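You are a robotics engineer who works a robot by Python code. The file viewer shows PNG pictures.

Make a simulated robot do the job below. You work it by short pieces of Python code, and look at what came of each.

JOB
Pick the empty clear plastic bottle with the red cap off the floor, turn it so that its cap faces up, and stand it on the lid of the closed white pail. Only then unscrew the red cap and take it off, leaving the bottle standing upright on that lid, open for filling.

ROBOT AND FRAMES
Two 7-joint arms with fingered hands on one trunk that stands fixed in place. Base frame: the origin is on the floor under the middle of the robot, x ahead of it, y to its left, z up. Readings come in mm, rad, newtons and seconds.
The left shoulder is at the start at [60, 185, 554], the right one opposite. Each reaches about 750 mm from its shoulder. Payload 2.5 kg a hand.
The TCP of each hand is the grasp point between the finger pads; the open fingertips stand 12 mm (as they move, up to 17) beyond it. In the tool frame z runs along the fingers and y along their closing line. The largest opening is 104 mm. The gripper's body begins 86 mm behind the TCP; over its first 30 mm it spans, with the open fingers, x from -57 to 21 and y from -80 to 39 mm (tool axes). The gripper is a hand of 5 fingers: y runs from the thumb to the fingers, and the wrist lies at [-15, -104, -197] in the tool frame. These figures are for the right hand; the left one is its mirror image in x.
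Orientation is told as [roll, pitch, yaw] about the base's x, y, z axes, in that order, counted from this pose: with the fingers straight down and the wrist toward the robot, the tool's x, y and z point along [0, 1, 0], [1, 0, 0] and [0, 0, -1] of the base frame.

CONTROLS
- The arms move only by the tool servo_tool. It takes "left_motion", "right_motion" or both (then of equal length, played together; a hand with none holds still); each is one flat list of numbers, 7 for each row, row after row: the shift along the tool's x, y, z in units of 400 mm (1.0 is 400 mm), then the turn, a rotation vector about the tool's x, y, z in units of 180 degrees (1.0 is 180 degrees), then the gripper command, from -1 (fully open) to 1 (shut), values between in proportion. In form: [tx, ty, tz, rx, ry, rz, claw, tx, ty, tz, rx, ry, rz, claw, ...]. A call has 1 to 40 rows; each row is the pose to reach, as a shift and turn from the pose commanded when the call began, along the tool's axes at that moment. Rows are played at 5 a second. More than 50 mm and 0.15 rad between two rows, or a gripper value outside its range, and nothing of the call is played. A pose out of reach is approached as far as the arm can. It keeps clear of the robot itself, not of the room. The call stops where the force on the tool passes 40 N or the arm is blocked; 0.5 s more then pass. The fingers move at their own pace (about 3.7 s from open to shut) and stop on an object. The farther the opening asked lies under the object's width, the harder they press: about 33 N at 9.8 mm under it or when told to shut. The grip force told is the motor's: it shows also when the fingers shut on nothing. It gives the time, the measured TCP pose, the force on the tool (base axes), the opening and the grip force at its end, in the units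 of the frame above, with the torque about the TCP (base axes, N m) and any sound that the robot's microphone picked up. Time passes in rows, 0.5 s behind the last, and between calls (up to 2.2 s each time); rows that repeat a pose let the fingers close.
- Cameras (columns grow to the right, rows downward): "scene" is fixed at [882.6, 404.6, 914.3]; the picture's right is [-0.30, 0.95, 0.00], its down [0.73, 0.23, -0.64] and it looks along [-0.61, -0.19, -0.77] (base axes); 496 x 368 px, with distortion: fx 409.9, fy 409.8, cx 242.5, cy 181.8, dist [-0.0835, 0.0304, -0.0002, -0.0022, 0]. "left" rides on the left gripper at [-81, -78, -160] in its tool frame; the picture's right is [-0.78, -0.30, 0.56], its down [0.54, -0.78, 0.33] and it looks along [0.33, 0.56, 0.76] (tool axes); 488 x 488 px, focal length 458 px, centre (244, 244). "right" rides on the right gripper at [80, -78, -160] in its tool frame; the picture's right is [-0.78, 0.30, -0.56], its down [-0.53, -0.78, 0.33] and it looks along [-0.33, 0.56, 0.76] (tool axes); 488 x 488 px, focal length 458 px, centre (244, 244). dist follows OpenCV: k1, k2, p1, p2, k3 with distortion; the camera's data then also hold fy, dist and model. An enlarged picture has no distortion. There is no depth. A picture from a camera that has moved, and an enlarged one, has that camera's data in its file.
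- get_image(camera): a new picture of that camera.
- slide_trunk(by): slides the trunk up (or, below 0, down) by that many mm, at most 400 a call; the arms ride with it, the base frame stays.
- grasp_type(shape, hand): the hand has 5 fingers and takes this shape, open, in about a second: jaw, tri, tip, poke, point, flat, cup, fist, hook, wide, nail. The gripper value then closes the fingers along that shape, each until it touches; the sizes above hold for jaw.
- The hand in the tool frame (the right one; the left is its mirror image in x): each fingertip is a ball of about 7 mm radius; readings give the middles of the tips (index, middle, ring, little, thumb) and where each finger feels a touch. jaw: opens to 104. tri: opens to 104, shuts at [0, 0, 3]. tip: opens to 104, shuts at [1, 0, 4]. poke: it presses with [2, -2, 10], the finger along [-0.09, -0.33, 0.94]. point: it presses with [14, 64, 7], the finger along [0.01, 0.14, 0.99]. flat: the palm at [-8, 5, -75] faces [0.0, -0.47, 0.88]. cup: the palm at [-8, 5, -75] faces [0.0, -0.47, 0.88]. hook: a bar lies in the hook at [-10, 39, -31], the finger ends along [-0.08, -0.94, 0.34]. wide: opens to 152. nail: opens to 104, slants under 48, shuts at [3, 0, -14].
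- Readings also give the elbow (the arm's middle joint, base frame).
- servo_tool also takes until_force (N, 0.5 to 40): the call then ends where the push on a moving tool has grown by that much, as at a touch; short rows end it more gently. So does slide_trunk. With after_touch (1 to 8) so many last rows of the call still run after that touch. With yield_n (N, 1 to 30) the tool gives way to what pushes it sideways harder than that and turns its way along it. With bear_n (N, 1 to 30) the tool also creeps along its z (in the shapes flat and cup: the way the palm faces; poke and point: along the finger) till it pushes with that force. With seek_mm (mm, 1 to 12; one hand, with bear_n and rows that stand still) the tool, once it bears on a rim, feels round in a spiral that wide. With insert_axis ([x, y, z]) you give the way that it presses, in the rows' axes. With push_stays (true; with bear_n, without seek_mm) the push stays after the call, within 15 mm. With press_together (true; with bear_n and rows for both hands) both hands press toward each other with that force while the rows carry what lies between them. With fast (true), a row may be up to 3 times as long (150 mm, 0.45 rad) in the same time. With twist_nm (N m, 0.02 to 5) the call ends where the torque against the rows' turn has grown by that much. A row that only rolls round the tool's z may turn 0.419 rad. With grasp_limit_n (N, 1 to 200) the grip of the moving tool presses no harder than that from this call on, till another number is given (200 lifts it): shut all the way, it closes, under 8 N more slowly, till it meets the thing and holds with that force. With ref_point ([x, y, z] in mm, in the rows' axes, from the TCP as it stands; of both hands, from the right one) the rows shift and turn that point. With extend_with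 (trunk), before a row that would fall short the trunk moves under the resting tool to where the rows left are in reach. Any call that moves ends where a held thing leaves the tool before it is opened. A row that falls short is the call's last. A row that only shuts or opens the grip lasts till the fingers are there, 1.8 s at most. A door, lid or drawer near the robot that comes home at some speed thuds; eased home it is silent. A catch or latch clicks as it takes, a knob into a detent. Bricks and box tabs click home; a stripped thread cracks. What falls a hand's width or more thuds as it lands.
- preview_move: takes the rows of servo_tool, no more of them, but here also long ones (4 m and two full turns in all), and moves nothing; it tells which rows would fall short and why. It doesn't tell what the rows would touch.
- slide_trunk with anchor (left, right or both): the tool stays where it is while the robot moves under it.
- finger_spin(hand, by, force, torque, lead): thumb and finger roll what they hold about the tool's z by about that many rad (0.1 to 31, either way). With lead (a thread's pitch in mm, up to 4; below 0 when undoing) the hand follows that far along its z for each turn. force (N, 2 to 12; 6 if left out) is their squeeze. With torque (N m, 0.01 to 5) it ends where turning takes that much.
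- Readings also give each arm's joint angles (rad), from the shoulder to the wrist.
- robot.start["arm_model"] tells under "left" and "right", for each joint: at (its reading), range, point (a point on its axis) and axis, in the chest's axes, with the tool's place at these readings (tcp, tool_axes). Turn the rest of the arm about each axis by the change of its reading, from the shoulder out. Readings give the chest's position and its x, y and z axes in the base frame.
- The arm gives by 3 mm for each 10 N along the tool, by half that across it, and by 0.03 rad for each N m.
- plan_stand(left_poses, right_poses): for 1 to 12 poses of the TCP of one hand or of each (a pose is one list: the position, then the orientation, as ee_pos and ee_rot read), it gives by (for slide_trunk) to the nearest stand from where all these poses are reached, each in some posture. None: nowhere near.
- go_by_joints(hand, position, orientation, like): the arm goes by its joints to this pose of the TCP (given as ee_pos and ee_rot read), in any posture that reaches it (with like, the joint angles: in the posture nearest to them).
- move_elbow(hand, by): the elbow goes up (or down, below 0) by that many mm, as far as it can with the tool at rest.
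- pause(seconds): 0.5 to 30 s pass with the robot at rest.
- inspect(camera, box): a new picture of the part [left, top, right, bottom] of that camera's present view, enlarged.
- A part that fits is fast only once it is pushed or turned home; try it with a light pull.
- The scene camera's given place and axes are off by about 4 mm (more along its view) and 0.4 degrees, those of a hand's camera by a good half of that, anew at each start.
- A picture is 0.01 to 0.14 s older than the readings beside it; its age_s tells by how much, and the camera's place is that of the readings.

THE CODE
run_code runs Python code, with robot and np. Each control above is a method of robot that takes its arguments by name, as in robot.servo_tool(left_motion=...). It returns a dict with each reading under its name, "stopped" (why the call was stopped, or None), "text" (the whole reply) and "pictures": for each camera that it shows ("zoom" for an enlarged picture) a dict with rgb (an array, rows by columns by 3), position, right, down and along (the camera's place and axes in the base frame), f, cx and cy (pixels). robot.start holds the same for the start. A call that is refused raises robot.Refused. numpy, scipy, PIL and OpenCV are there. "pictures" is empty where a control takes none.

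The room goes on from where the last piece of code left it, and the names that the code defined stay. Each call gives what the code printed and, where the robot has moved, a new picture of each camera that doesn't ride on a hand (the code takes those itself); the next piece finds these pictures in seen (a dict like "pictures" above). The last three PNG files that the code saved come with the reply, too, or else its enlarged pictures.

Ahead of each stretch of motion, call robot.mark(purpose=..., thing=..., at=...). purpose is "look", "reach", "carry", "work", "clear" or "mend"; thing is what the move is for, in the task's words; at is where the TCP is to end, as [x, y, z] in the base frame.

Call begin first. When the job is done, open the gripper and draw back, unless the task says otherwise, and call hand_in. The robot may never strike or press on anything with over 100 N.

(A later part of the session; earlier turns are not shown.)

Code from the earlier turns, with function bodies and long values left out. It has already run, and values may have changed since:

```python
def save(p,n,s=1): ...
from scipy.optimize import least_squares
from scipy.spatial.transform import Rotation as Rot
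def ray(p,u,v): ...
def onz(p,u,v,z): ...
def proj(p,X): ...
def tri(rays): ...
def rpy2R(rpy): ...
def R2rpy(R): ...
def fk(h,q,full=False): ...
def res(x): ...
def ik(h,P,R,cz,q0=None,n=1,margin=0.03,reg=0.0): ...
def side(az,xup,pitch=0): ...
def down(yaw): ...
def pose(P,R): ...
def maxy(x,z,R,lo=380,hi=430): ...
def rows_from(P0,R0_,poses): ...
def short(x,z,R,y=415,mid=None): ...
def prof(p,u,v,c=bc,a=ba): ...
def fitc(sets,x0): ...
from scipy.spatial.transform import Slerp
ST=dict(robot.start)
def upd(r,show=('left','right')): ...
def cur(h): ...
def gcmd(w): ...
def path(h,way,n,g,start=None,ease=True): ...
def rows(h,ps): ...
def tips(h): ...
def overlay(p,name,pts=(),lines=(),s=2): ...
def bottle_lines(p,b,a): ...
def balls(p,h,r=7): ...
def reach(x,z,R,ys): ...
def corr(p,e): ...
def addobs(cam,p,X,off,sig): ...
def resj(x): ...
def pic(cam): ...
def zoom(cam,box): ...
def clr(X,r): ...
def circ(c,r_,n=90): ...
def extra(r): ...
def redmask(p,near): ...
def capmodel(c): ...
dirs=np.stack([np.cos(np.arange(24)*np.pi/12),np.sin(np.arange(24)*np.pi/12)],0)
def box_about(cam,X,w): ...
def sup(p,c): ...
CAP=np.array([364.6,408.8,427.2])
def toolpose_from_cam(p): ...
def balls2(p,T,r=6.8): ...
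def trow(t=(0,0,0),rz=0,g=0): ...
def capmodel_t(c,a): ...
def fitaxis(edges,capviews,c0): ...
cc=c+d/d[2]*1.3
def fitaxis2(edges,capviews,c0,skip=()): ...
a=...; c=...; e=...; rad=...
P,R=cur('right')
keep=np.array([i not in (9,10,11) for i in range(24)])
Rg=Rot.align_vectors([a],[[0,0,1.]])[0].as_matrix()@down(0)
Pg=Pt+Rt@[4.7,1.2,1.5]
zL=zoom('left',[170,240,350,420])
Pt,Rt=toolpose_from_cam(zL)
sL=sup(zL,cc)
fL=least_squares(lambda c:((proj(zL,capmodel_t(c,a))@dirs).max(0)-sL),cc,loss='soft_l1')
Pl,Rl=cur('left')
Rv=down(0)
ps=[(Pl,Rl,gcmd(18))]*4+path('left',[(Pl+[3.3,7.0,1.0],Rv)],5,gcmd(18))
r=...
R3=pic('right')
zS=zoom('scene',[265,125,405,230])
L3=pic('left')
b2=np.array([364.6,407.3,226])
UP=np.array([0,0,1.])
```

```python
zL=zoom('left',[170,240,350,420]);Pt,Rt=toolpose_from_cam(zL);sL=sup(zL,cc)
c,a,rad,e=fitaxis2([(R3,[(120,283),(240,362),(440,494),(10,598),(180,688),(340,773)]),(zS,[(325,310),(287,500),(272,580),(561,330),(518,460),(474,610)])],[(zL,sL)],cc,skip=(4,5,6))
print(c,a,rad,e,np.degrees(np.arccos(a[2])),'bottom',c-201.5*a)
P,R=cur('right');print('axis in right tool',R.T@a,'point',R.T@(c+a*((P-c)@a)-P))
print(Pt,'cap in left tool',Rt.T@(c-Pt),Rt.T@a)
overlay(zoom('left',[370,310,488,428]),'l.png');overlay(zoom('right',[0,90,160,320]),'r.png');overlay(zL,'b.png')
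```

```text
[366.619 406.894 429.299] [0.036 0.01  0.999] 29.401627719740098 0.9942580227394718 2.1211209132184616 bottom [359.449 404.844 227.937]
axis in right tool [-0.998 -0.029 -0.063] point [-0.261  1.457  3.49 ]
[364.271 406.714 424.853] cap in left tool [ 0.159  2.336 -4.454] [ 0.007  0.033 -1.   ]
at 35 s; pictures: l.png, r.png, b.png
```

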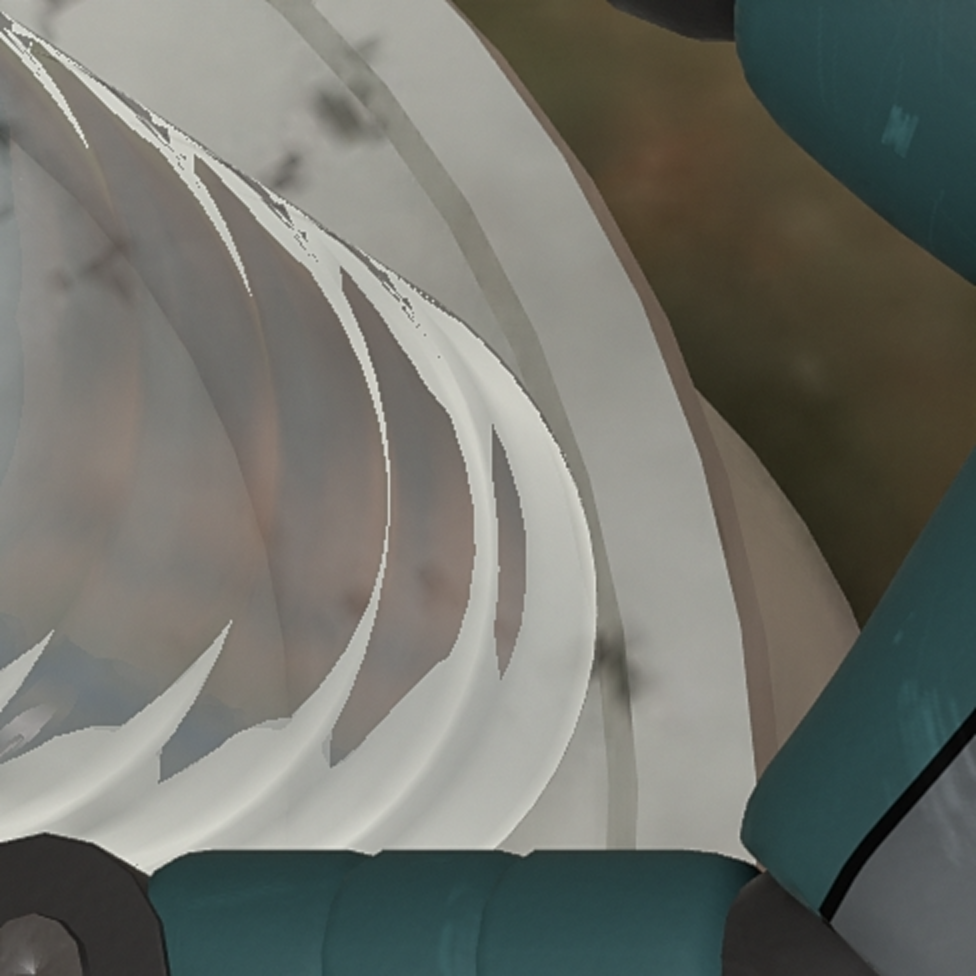

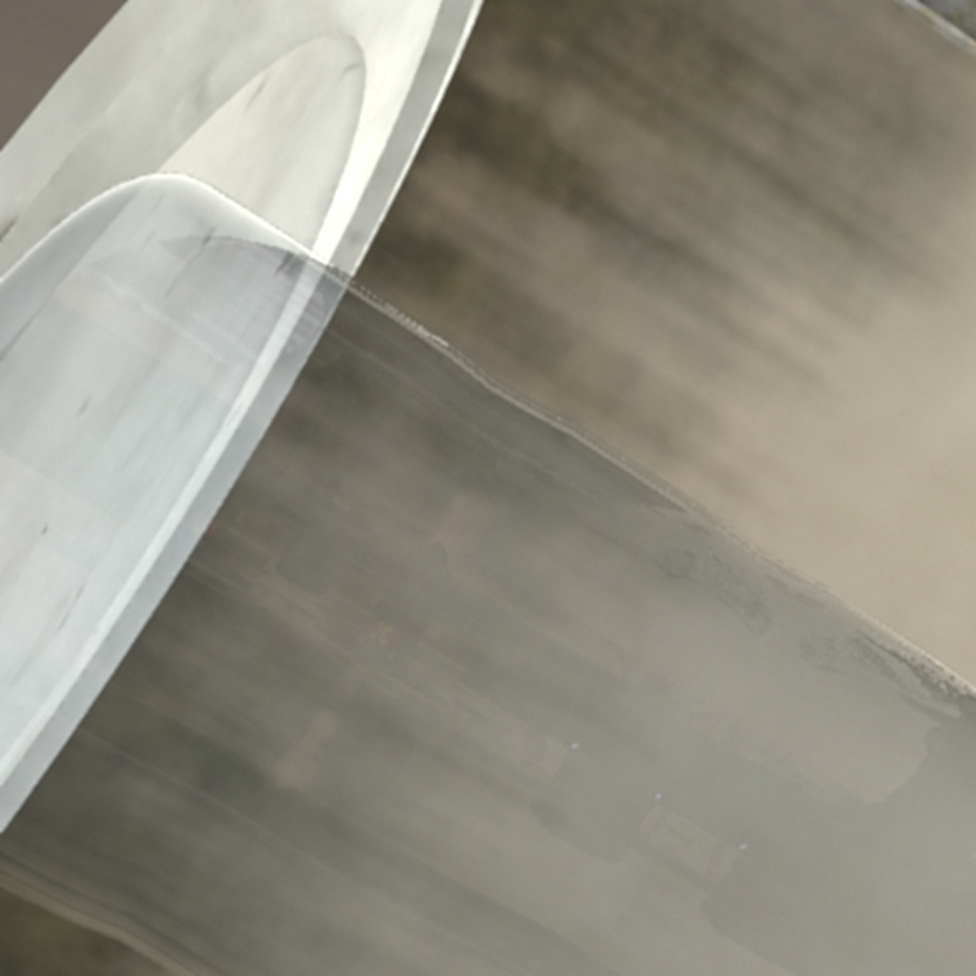

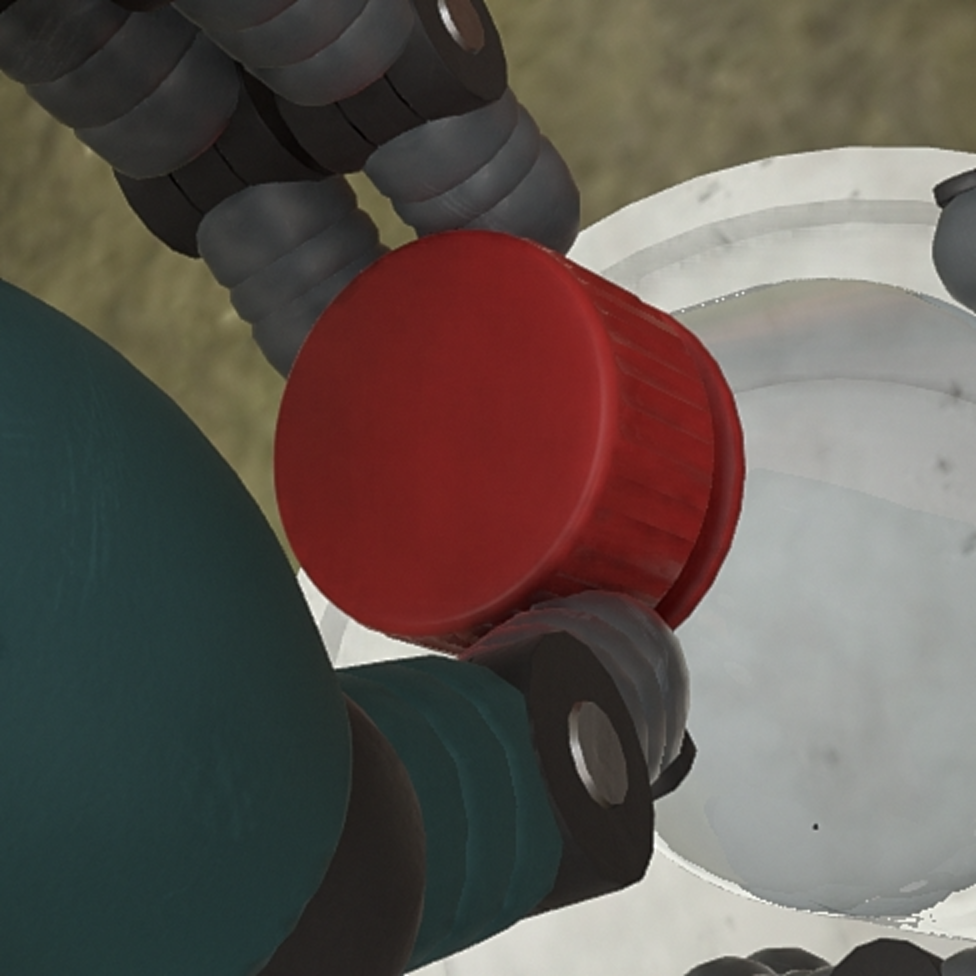

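```python
Pl,Rl=cur('left');Rfix=Rot.align_vectors([UP],[a])[0]
Rl2=Rot.from_rotvec(Rfix.as_rotvec()*0.9).as_matrix()@Rl;P2=Pl+[-1.6,1.0,0]
ps=path('left',[(P2,Rl2)],2,gcmd(16))+[(P2+[0,0,-d],Rl2,gcmd(16)) for d in (0.8,1.5,1.5,1.5,1.5)]
mR=sum([trow(g=gcmd(w)) for w in (66,66,62,57,50,41,41)],[])
r=upd(robot.servo_tool(left_motion=rows('left',ps),right_motion=mR,grasp_limit_n=16));extra(r)
R3=pic('right');zS=zoom('scene',[265,125,405,230]);L3=pic('left')
overlay(zS,'a.png',[],bottle_lines(zS,b2,UP));overlay(R3,'r.png',[],bottle_lines(R3,b2,UP));overlay(L3,'l.png',[],bottle_lines(L3,b2,UP))
```

```text
t 37.1 stopped None
left ee_pos=[363.8, 408.3, 423.1] ee_rot=[0.009, -0.029, 0.002] wrist_force=[0.7, 0.6, 0.4] wrist_torque=[-0.01, 0.01, 0.01] grip_width=25.7 grasp_force=15.5 joint angles=[-0.703, 1.52, 1.445, 1.836, 1.569, -1.635, 0.211] elbow=[65.2, 452.7, 446.4]
right ee_pos=[362.2, 402.4, 336.6] ee_rot=[-1.478, 0.009, 2.477] wrist_force=[-0.1, 1.3, -0.3] wrist_torque=[-0.02, -0.03, -0.01] grip_width=49.4 grasp_force=15.9 joint angles=[1.374, -0.367, -1.648, 1.18, 0.044, -0.007, -0.162] elbow=[300.9, -71.3, 395.0]
left_mean force: [-0.19, 0.06, 0.34]
left_fingertips: [[-8.8, 19.8, 4.3], [9.0, 18.6, 2.7], [24.6, -3.6, -65.9], [36.7, -5.5, -70.9], [-0.3, -18.6, 2.9]]
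left_touch: [[-7.1, 16.4, 2.7], [6.2, 15.2, 2.7], -, -, [-0.5, -14.1, 2.9]]
right_mean force: [-0.11, 0.71, -0.22]
right_fingertips: [[6.0, 33.3, 3.8], [-10.6, 33.0, 4.1], [-27.2, 33.1, 0.1], [-43.2, 30.2, -12.3], [0.1, -33.1, 3.1]]
right_touch: [[6.3, 28.0, 4.0], [-10.2, 28.1, 4.1], [-25.5, 28.4, -0.2], -, [-0.3, -28.7, 3.2]]
left joints allow a turn about the tool's z of: [1.571, -1.047]
right joints allow a turn about the tool's z of: [0.0, 0.0]
at 37 s; pictures: scene, a.png, r.png, l.png
```

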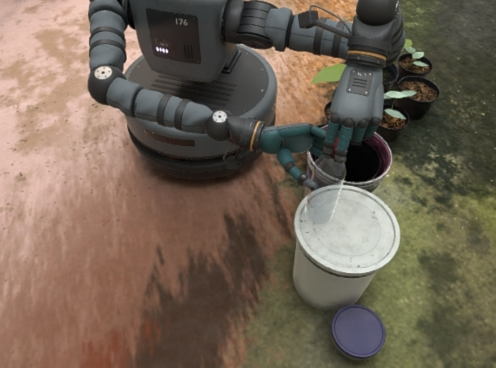

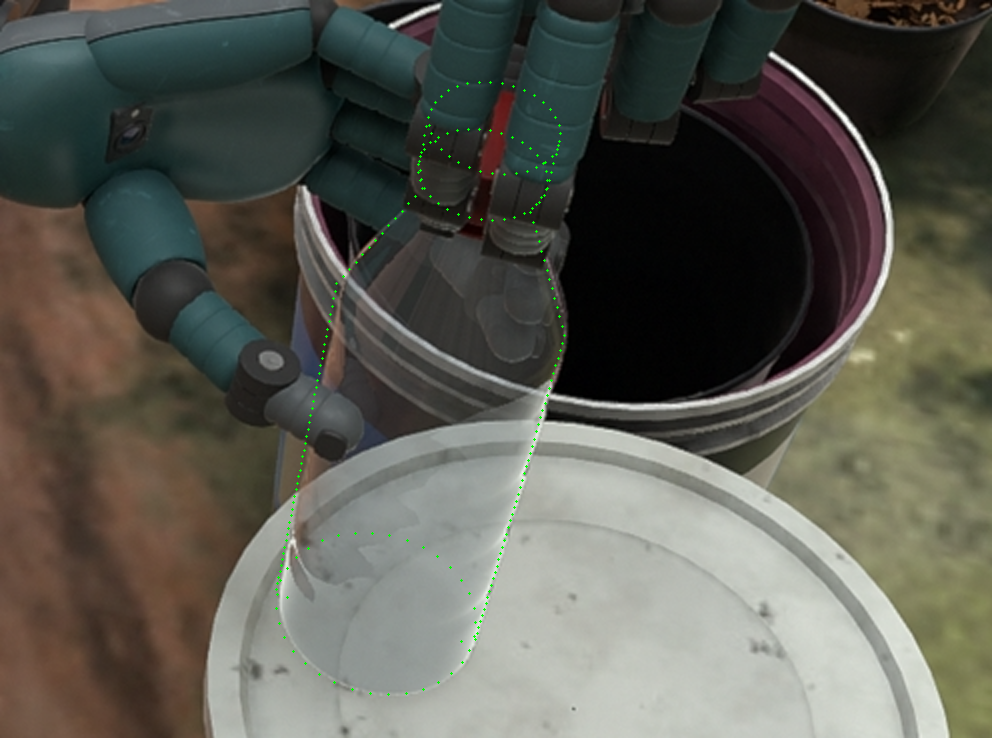

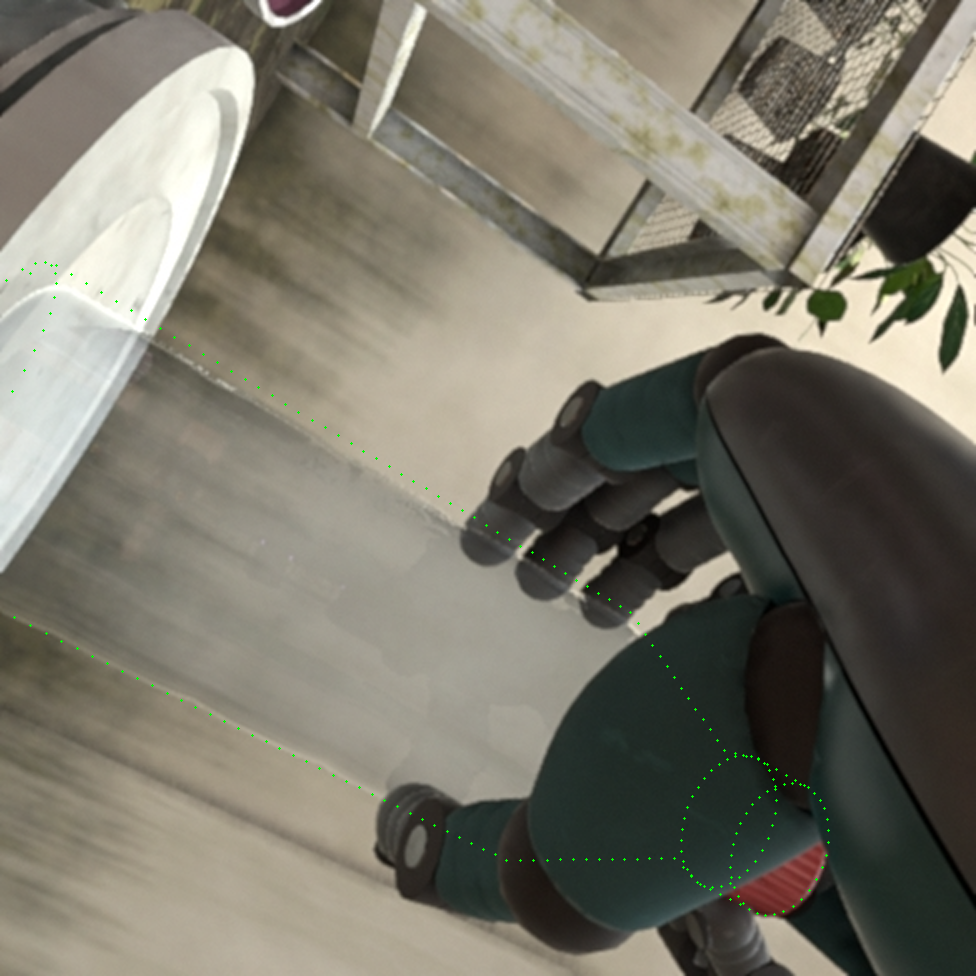

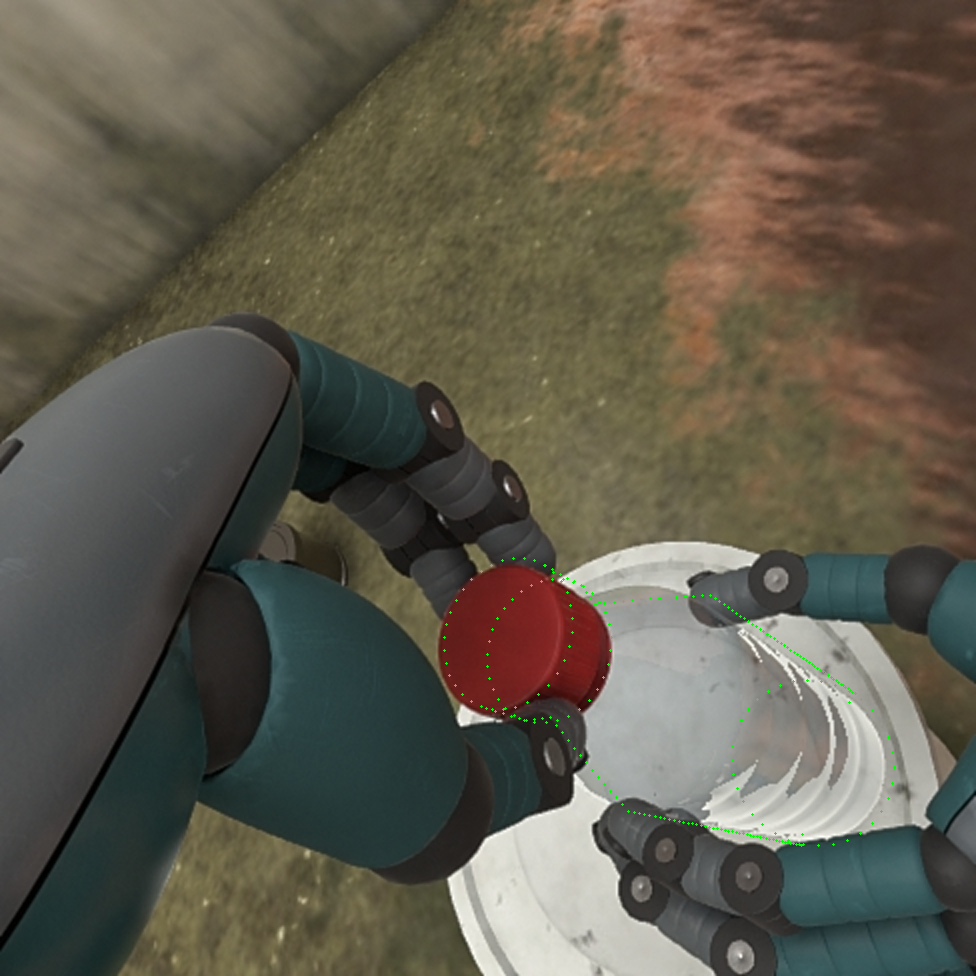

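```python
robot.mark(purpose='work',thing='red cap',at=[364,408,423.5])
def turn(degs,pitch=3.0,level=1.0,g=gcmd(16)):
    Pl,Rl=cur('left');y0=np.degrees(ST['left_ee_rot'][2]);Rv=down(y0);ps=[]
    for d in degs:
        f=d/degs[-1]*level
        Rm=Slerp([0,1],Rot.from_matrix([Rl,Rv]))(f).as_matrix()
        ps.append((Pl+[0,0,pitch*d/360],Rot.from_euler('z',d,degrees=True).as_matrix()@Rm,g))
    return rows('left',ps)
m=turn([2,6,11,16,21,26,30],level=0.8);print(robot.preview_move(left_motion=m)['text'])
r=upd(robot.servo_tool(left_motion=m,twist_nm=0.7));extra(r)
def look():
    global zS,zL,R3
    zS=zoom('scene',[265,125,405,230]);zL=zoom('left',[170,240,350,420]);R3=pic('right')
    overlay(zS,'a.png',[],bottle_lines(zS,b2,UP));overlay(R3,'r.png');overlay(zL,'l.png')
look()
```

```text
every row is in reach
left fingertips at the last pose, as now bent (base frame): [[387.0, 411.0, 419.0], [377.0, 426.0, 420.0], [348.0, 428.0, 489.0], [342.0, 438.0, 494.0], [348.0, 399.0, 421.0]]
t 38.8 stopped None
left ee_pos=[364.2, 407.9, 422.8] ee_rot=[-0.004, -0.01, 0.513] wrist_force=[-0.7, -0.7, 0.2] wrist_torque=[-0.05, 0.0, -0.32] grip_width=24.8 grasp_force=16.0 joint angles=[-0.688, 1.599, 1.4, 1.965, 1.34, -1.792, 0.798] elbow=[81.6, 456.0, 462.9]
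right ee_pos=[361.9, 402.3, 336.7] ee_rot=[-1.477, 0.01, 2.485] wrist_force=[-0.2, 0.6, -0.1] wrist_torque=[-0.02, -0.03, 0.33] grip_width=48.4 grasp_force=15.7 joint angles=[1.377, -0.365, -1.649, 1.175, 0.045, 0.007, -0.162] elbow=[300.9, -71.3, 395.0]
left_fingertips: [[-8.4, 18.8, 2.6], [8.5, 19.2, 3.3], [24.6, -3.6, -65.9], [36.7, -5.5, -70.9], [5.1, -19.6, 2.5]]
left_touch: [[-7.0, 14.7, 3.0], [7.4, 14.9, 3.2], -, -, [3.5, -14.1, 1.5]]
right_fingertips: [[5.7, 31.4, 3.9], [-10.6, 33.0, 4.1], [-27.2, 33.1, 0.1], [-43.2, 30.2, -12.3], [0.1, -33.1, 3.1]]
right_touch: [[6.5, 28.0, 4.0], [-10.6, 27.9, 3.4], [-25.4, 28.1, 0.0], -, [-0.1, -28.5, 2.7]]
left joints allow a turn about the tool's z of: [2.094, -2.094]
at 39 s; pictures: scene, a.png, r.png, l.png
```

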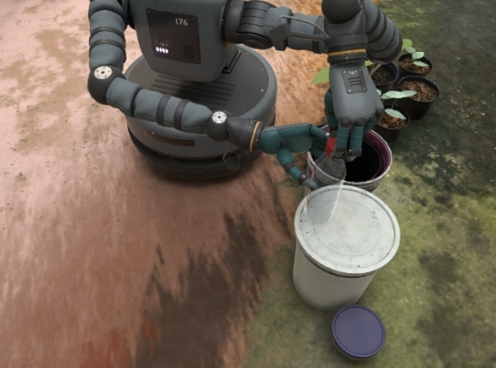

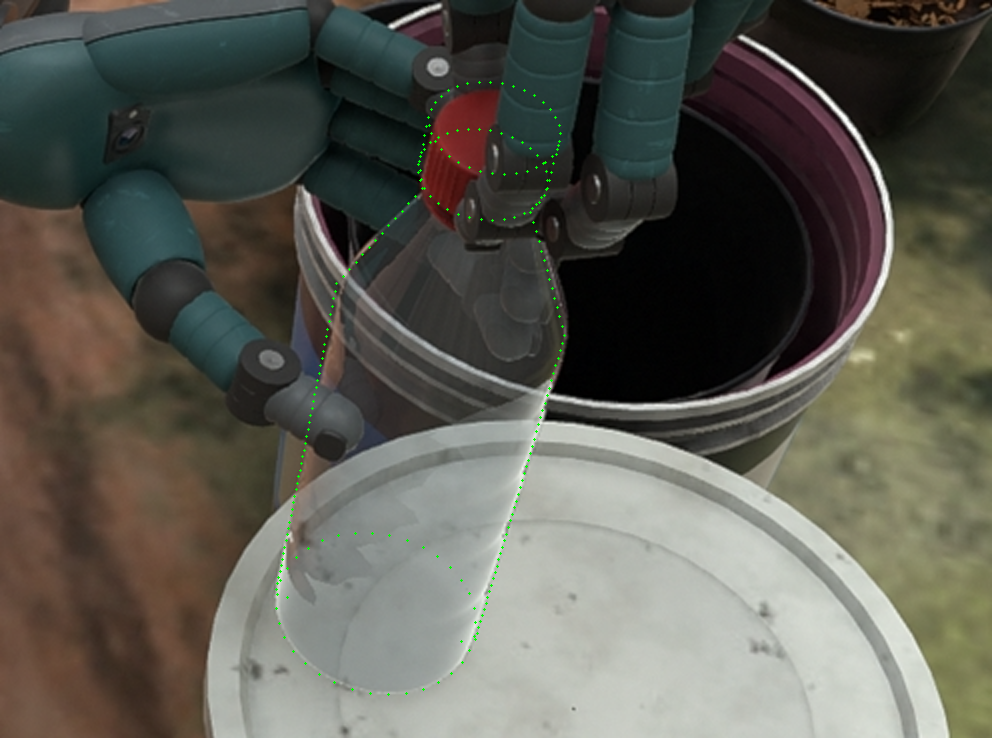

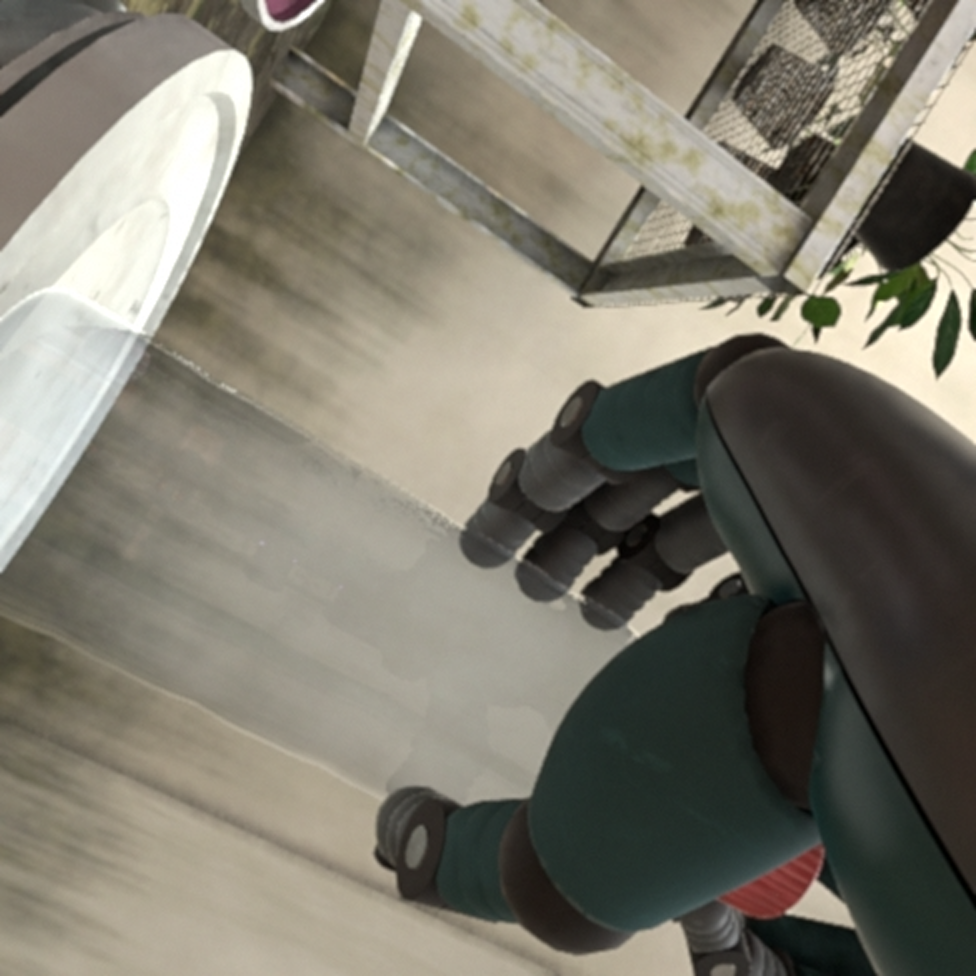

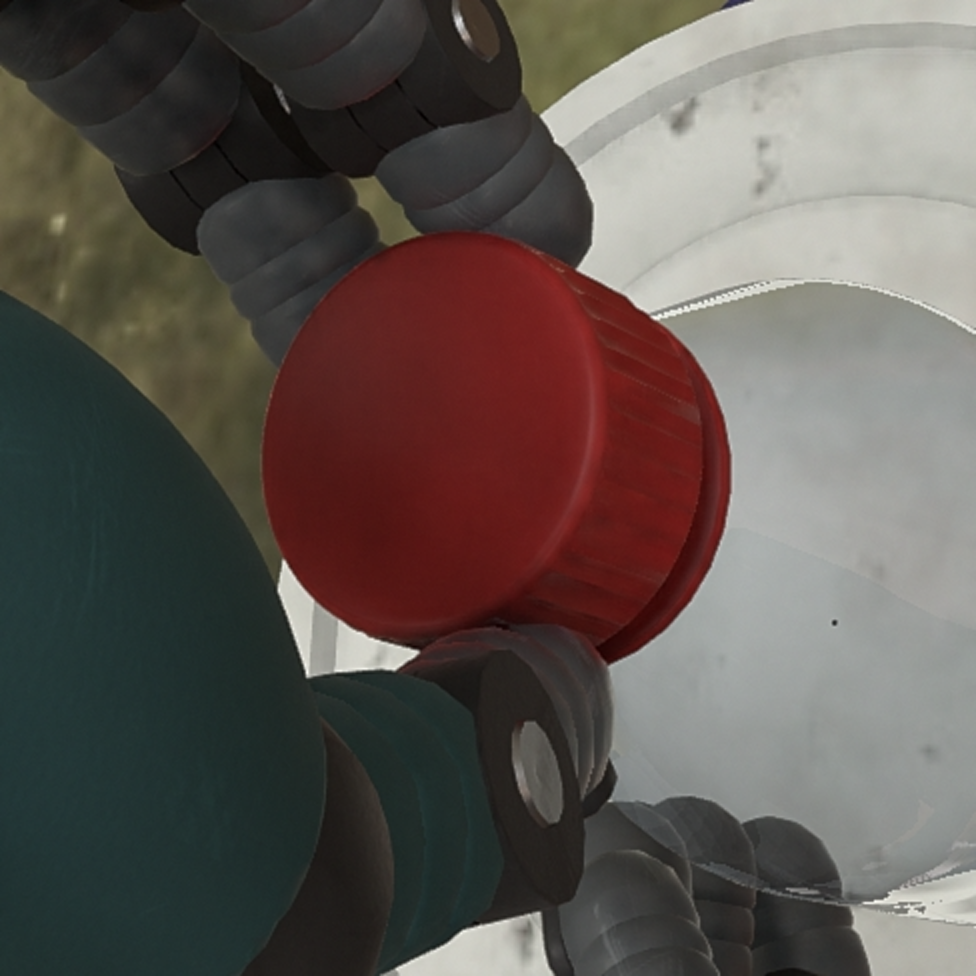

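```python
degs=[0.01,1,4,8,13,18,23,28,32,35]
m=turn(degs,level=0.5,g=gcmd(12));mR=trow(g=gcmd(41))*len(degs);t=robot.preview_move(left_motion=m,right_motion=mR)['text'];print(t)
if t.startswith('every'):
    r=upd(robot.servo_tool(left_motion=m,right_motion=mR,grasp_limit_n=25));extra(r)
    look()
```

```text
every row is in reach
left fingertips at the last pose, as now bent (base frame): [[381.0, 422.0, 420.0], [365.0, 431.0, 420.0], [341.0, 415.0, 489.0], [329.0, 419.0, 494.0], [352.0, 394.0, 421.0]]
right fingertips at the last pose, as now bent (base frame): [[339.0, 425.0, 331.0], [339.0, 427.0, 348.0], [337.0, 425.0, 364.0], [333.0, 415.0, 381.0], [390.0, 385.0, 338.0]]
t 41.3 stopped None
left ee_pos=[365.1, 408.6, 424.3] ee_rot=[0.0, -0.005, 1.134] wrist_force=[-2.2, -0.8, 2.4] wrist_torque=[-0.03, -0.02, 0.03] grip_width=22.3 grasp_force=24.3 joint angles=[-0.501, 1.822, 1.059, 1.941, 1.285, -2.014, 1.471] elbow=[108.0, 443.6, 512.1]
right ee_pos=[362.5, 402.8, 336.8] ee_rot=[-1.476, 0.005, 2.475] wrist_force=[2.0, 1.8, -0.1] wrist_torque=[0.01, 0.06, -0.07] grip_width=46.1 grasp_force=17.0 joint angles=[1.374, -0.368, -1.648, 1.175, 0.045, -0.005, -0.162] elbow=[298.0, -70.8, 396.5]
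left_fingertips: [[-8.3, 20.7, 3.6], [10.0, 15.5, 1.4], [24.6, -3.6, -65.9], [36.7, -5.5, -70.9], [-3.7, -17.5, 2.9]]
left_touch: [[-7.8, 17.3, 3.6], [6.6, 12.8, 2.3], -, -, [-3.7, -13.9, 2.5]]
right_fingertips: [[5.7, 31.4, 3.9], [-11.3, 31.9, 4.6], [-27.0, 31.9, 1.2], [-43.1, 29.1, -12.3], [0.1, -33.1, 3.1]]
right_touch: [[6.1, 27.3, 4.6], [-11.1, 27.4, 4.5], [-26.2, 27.4, -0.1], -, [0.3, -28.2, 2.9]]
left joints allow a turn about the tool's z of: [2.793, -1.396]
right joints allow a turn about the tool's z of: [0.0, 0.0]
at 41 s; pictures: scene, a.png, r.png, l.png
```

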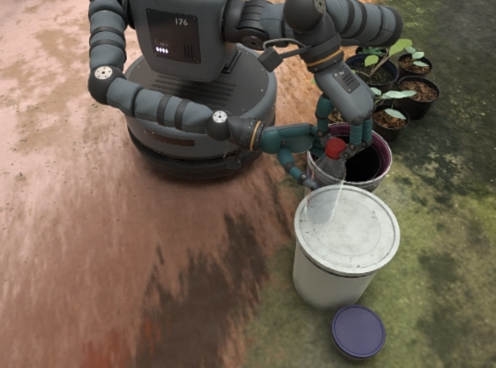

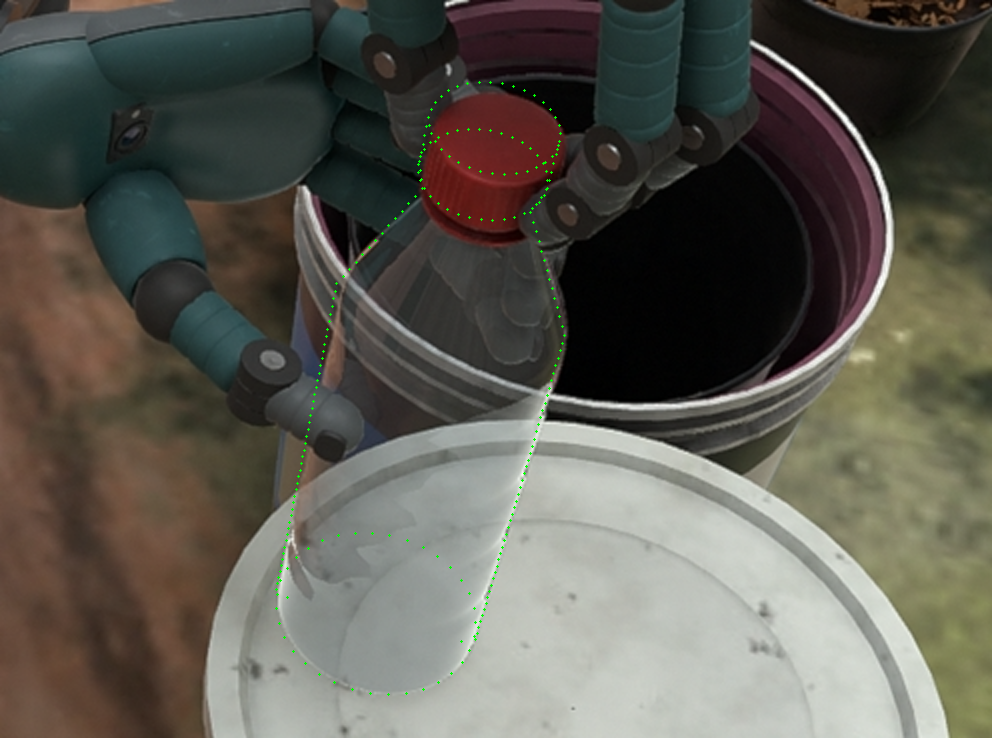

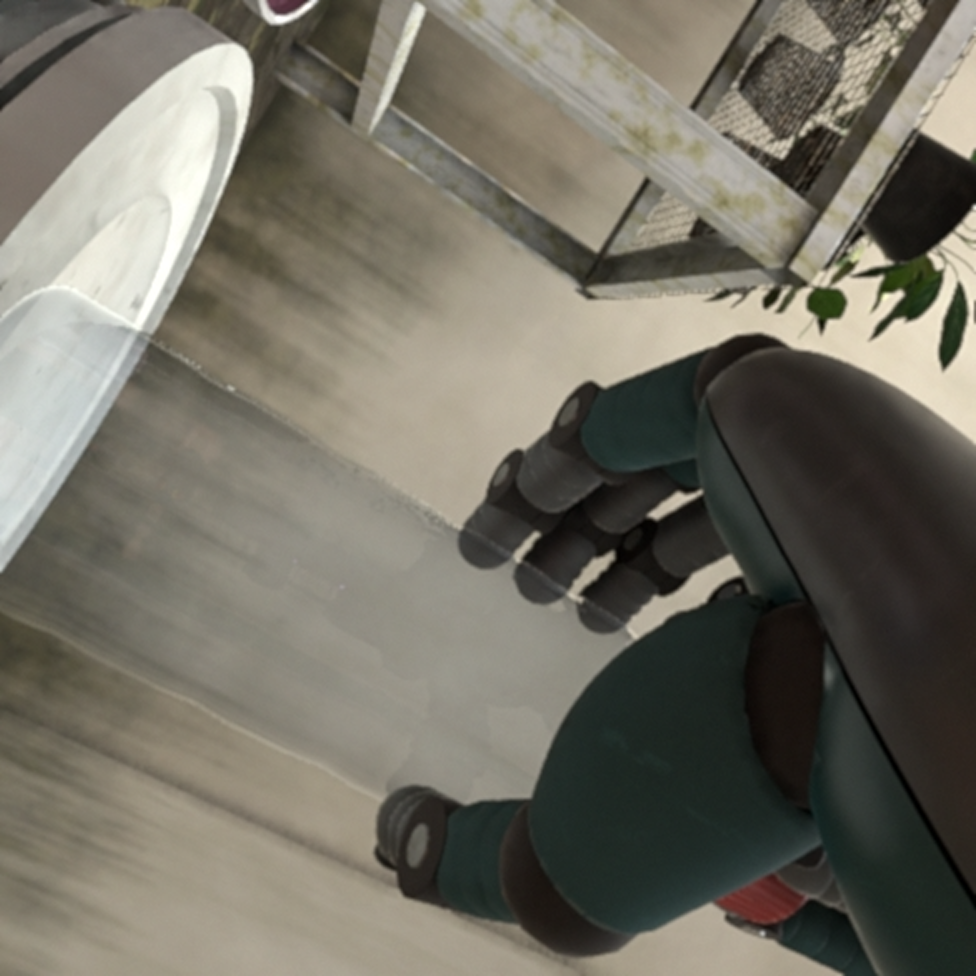

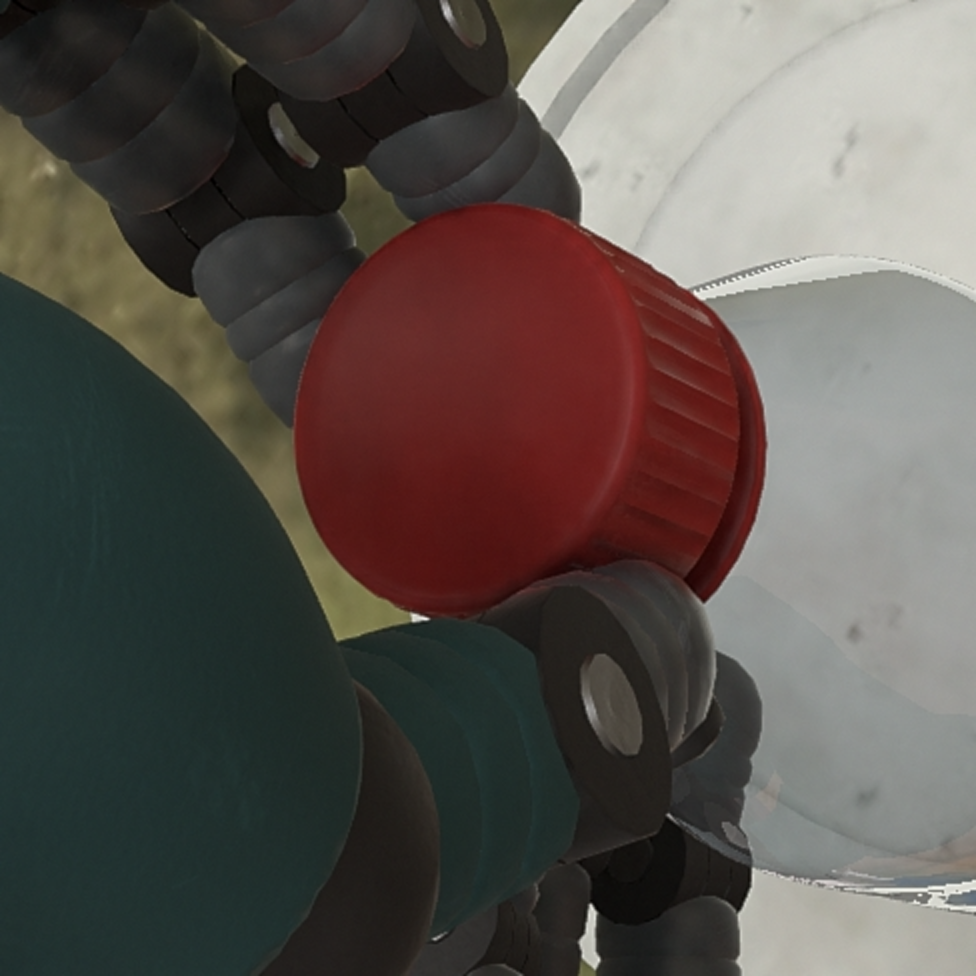

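```python
r=upd(robot.grasp_type(shape='tip',hand='left'));extra(r)
def capintool(skip=(),ztop=None):
    global zL,Pt,Rt
    zL=zoom('left',[170,240,350,420]);Pt,Rt=toolpose_from_cam(zL);sL=sup(zL,CAP);keep=np.array([i not in skip for i in range(24)])
    f=least_squares(lambda c:((proj(zL,capmodel(c))@dirs).max(0)-sL)[keep],CAP)
    print('tool',Pt,'cap',f.x,np.abs(f.fun).max(),'in tool',Rt.T@(f.x-Pt));return f.x,sL
cL,sL=capintool()
zS=zoom('scene',box_about('scene',CAP-[0,0,8],84));sS=sup(zS,CAP)
fB=least_squares(lambda c:np.r_[(proj(zL,capmodel(c))@dirs).max(0)-sL,(proj(zS,capmodel(c))@dirs).max(0)-sS],CAP,loss='soft_l1');print('both',fB.x,np.abs(fB.fun).max(),Rt.T@(fB.x-Pt))
overlay(zL,'l.png',[],[capmodel(fB.x)]);overlay(zS,'a.png')
```

```text
t 42.2 stopped None
left ee_pos=[364.5, 409.0, 423.5] ee_rot=[-0.001, -0.004, 1.133] wrist_force=[0.2, 0.2, 0.2] wrist_torque=[-0.02, 0.02, 0.0] grip_width=99.4 grasp_force=0.0 joint angles=[-0.501, 1.822, 1.061, 1.941, 1.285, -2.011, 1.471] elbow=[108.0, 443.6, 512.1]
right ee_pos=[362.0, 402.2, 336.6] ee_rot=[-1.476, 0.005, 2.477] wrist_force=[-0.1, -0.5, -0.5] wrist_torque=[0.02, 0.04, 0.0] grip_width=47.1 grasp_force=17.4 joint angles=[1.372, -0.365, -1.646, 1.18, 0.042, -0.007, -0.164] elbow=[300.5, -69.8, 394.3]
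left_fingertips: [[-1.1, 58.1, 2.4], [8.3, -3.0, -42.9], [24.8, -6.3, -58.0], [36.1, -7.7, -63.0], [-1.2, -54.1, 2.9]]
right_fingertips: [[5.9, 33.2, 4.2], [-11.3, 31.9, 4.6], [-27.3, 29.5, 0.3], [-43.1, 29.1, -12.3], [-3.4, -32.2, 3.7]]
right_touch: [[6.4, 28.6, 4.2], [-10.6, 27.6, 3.6], [-26.6, 24.0, 0.3], -, [-3.9, -27.2, 3.1]]
tool [363.698 406.633 423.91 ] cap [363.665 395.644 429.83 ] 7.355824656336324 in tool [-4.605 -9.923 -6.012]
both [364.073 394.105 432.106] 8.38656144668849 [ -5.621 -11.125  -8.3  ]
at 42 s; pictures: scene, l.png, a.png
```

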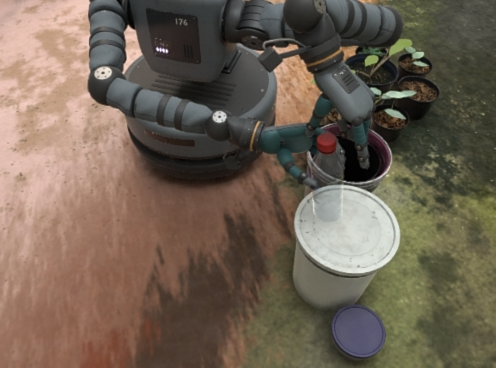

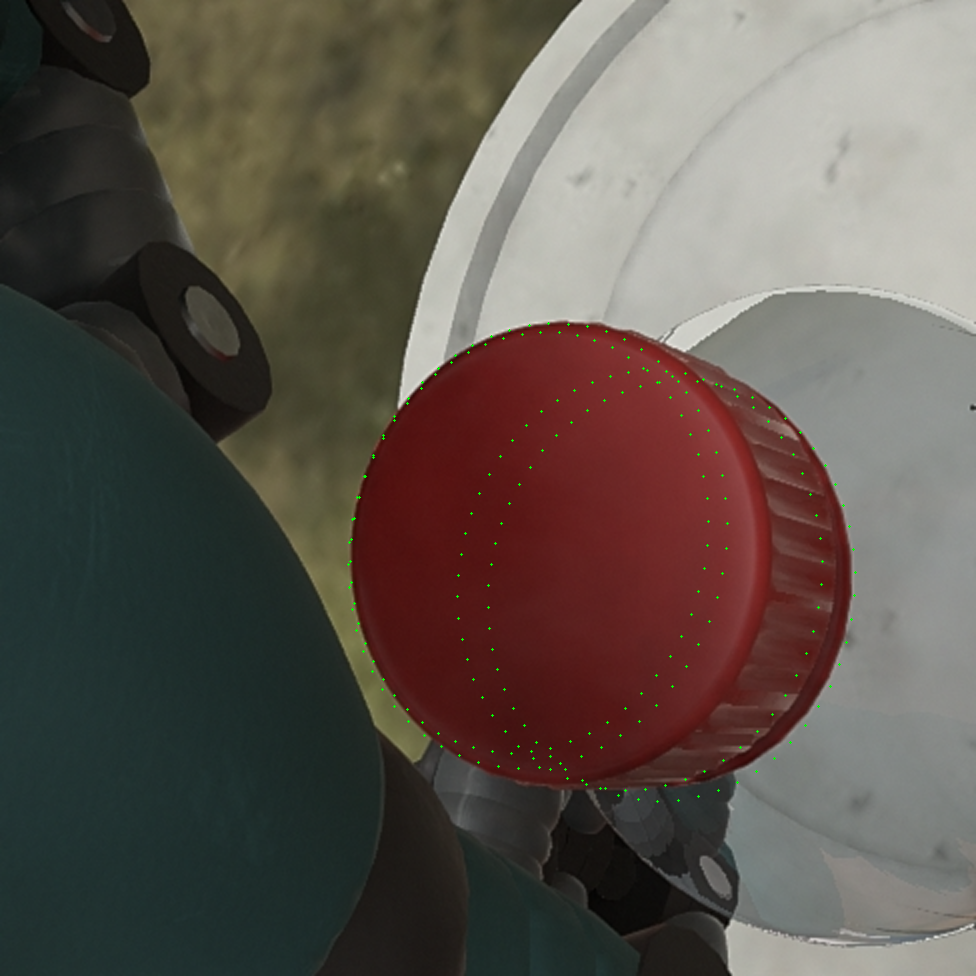

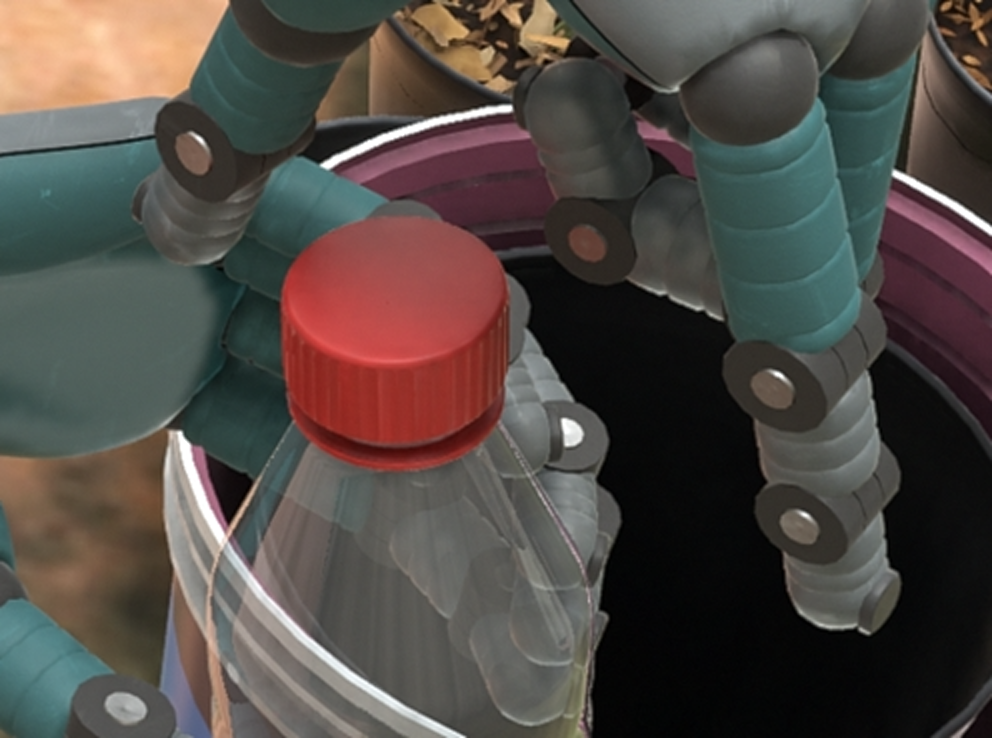

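```python
zS=zoom('scene',[265,125,405,230]);zL=zoom('left',[190,260,370,440]);R3=pic('right')
overlay(zS,'a.png');overlay(R3,'r.png');overlay(pic('left'),'l.png')
```

```text
at 42 s; pictures: a.png, r.png, l.png
```

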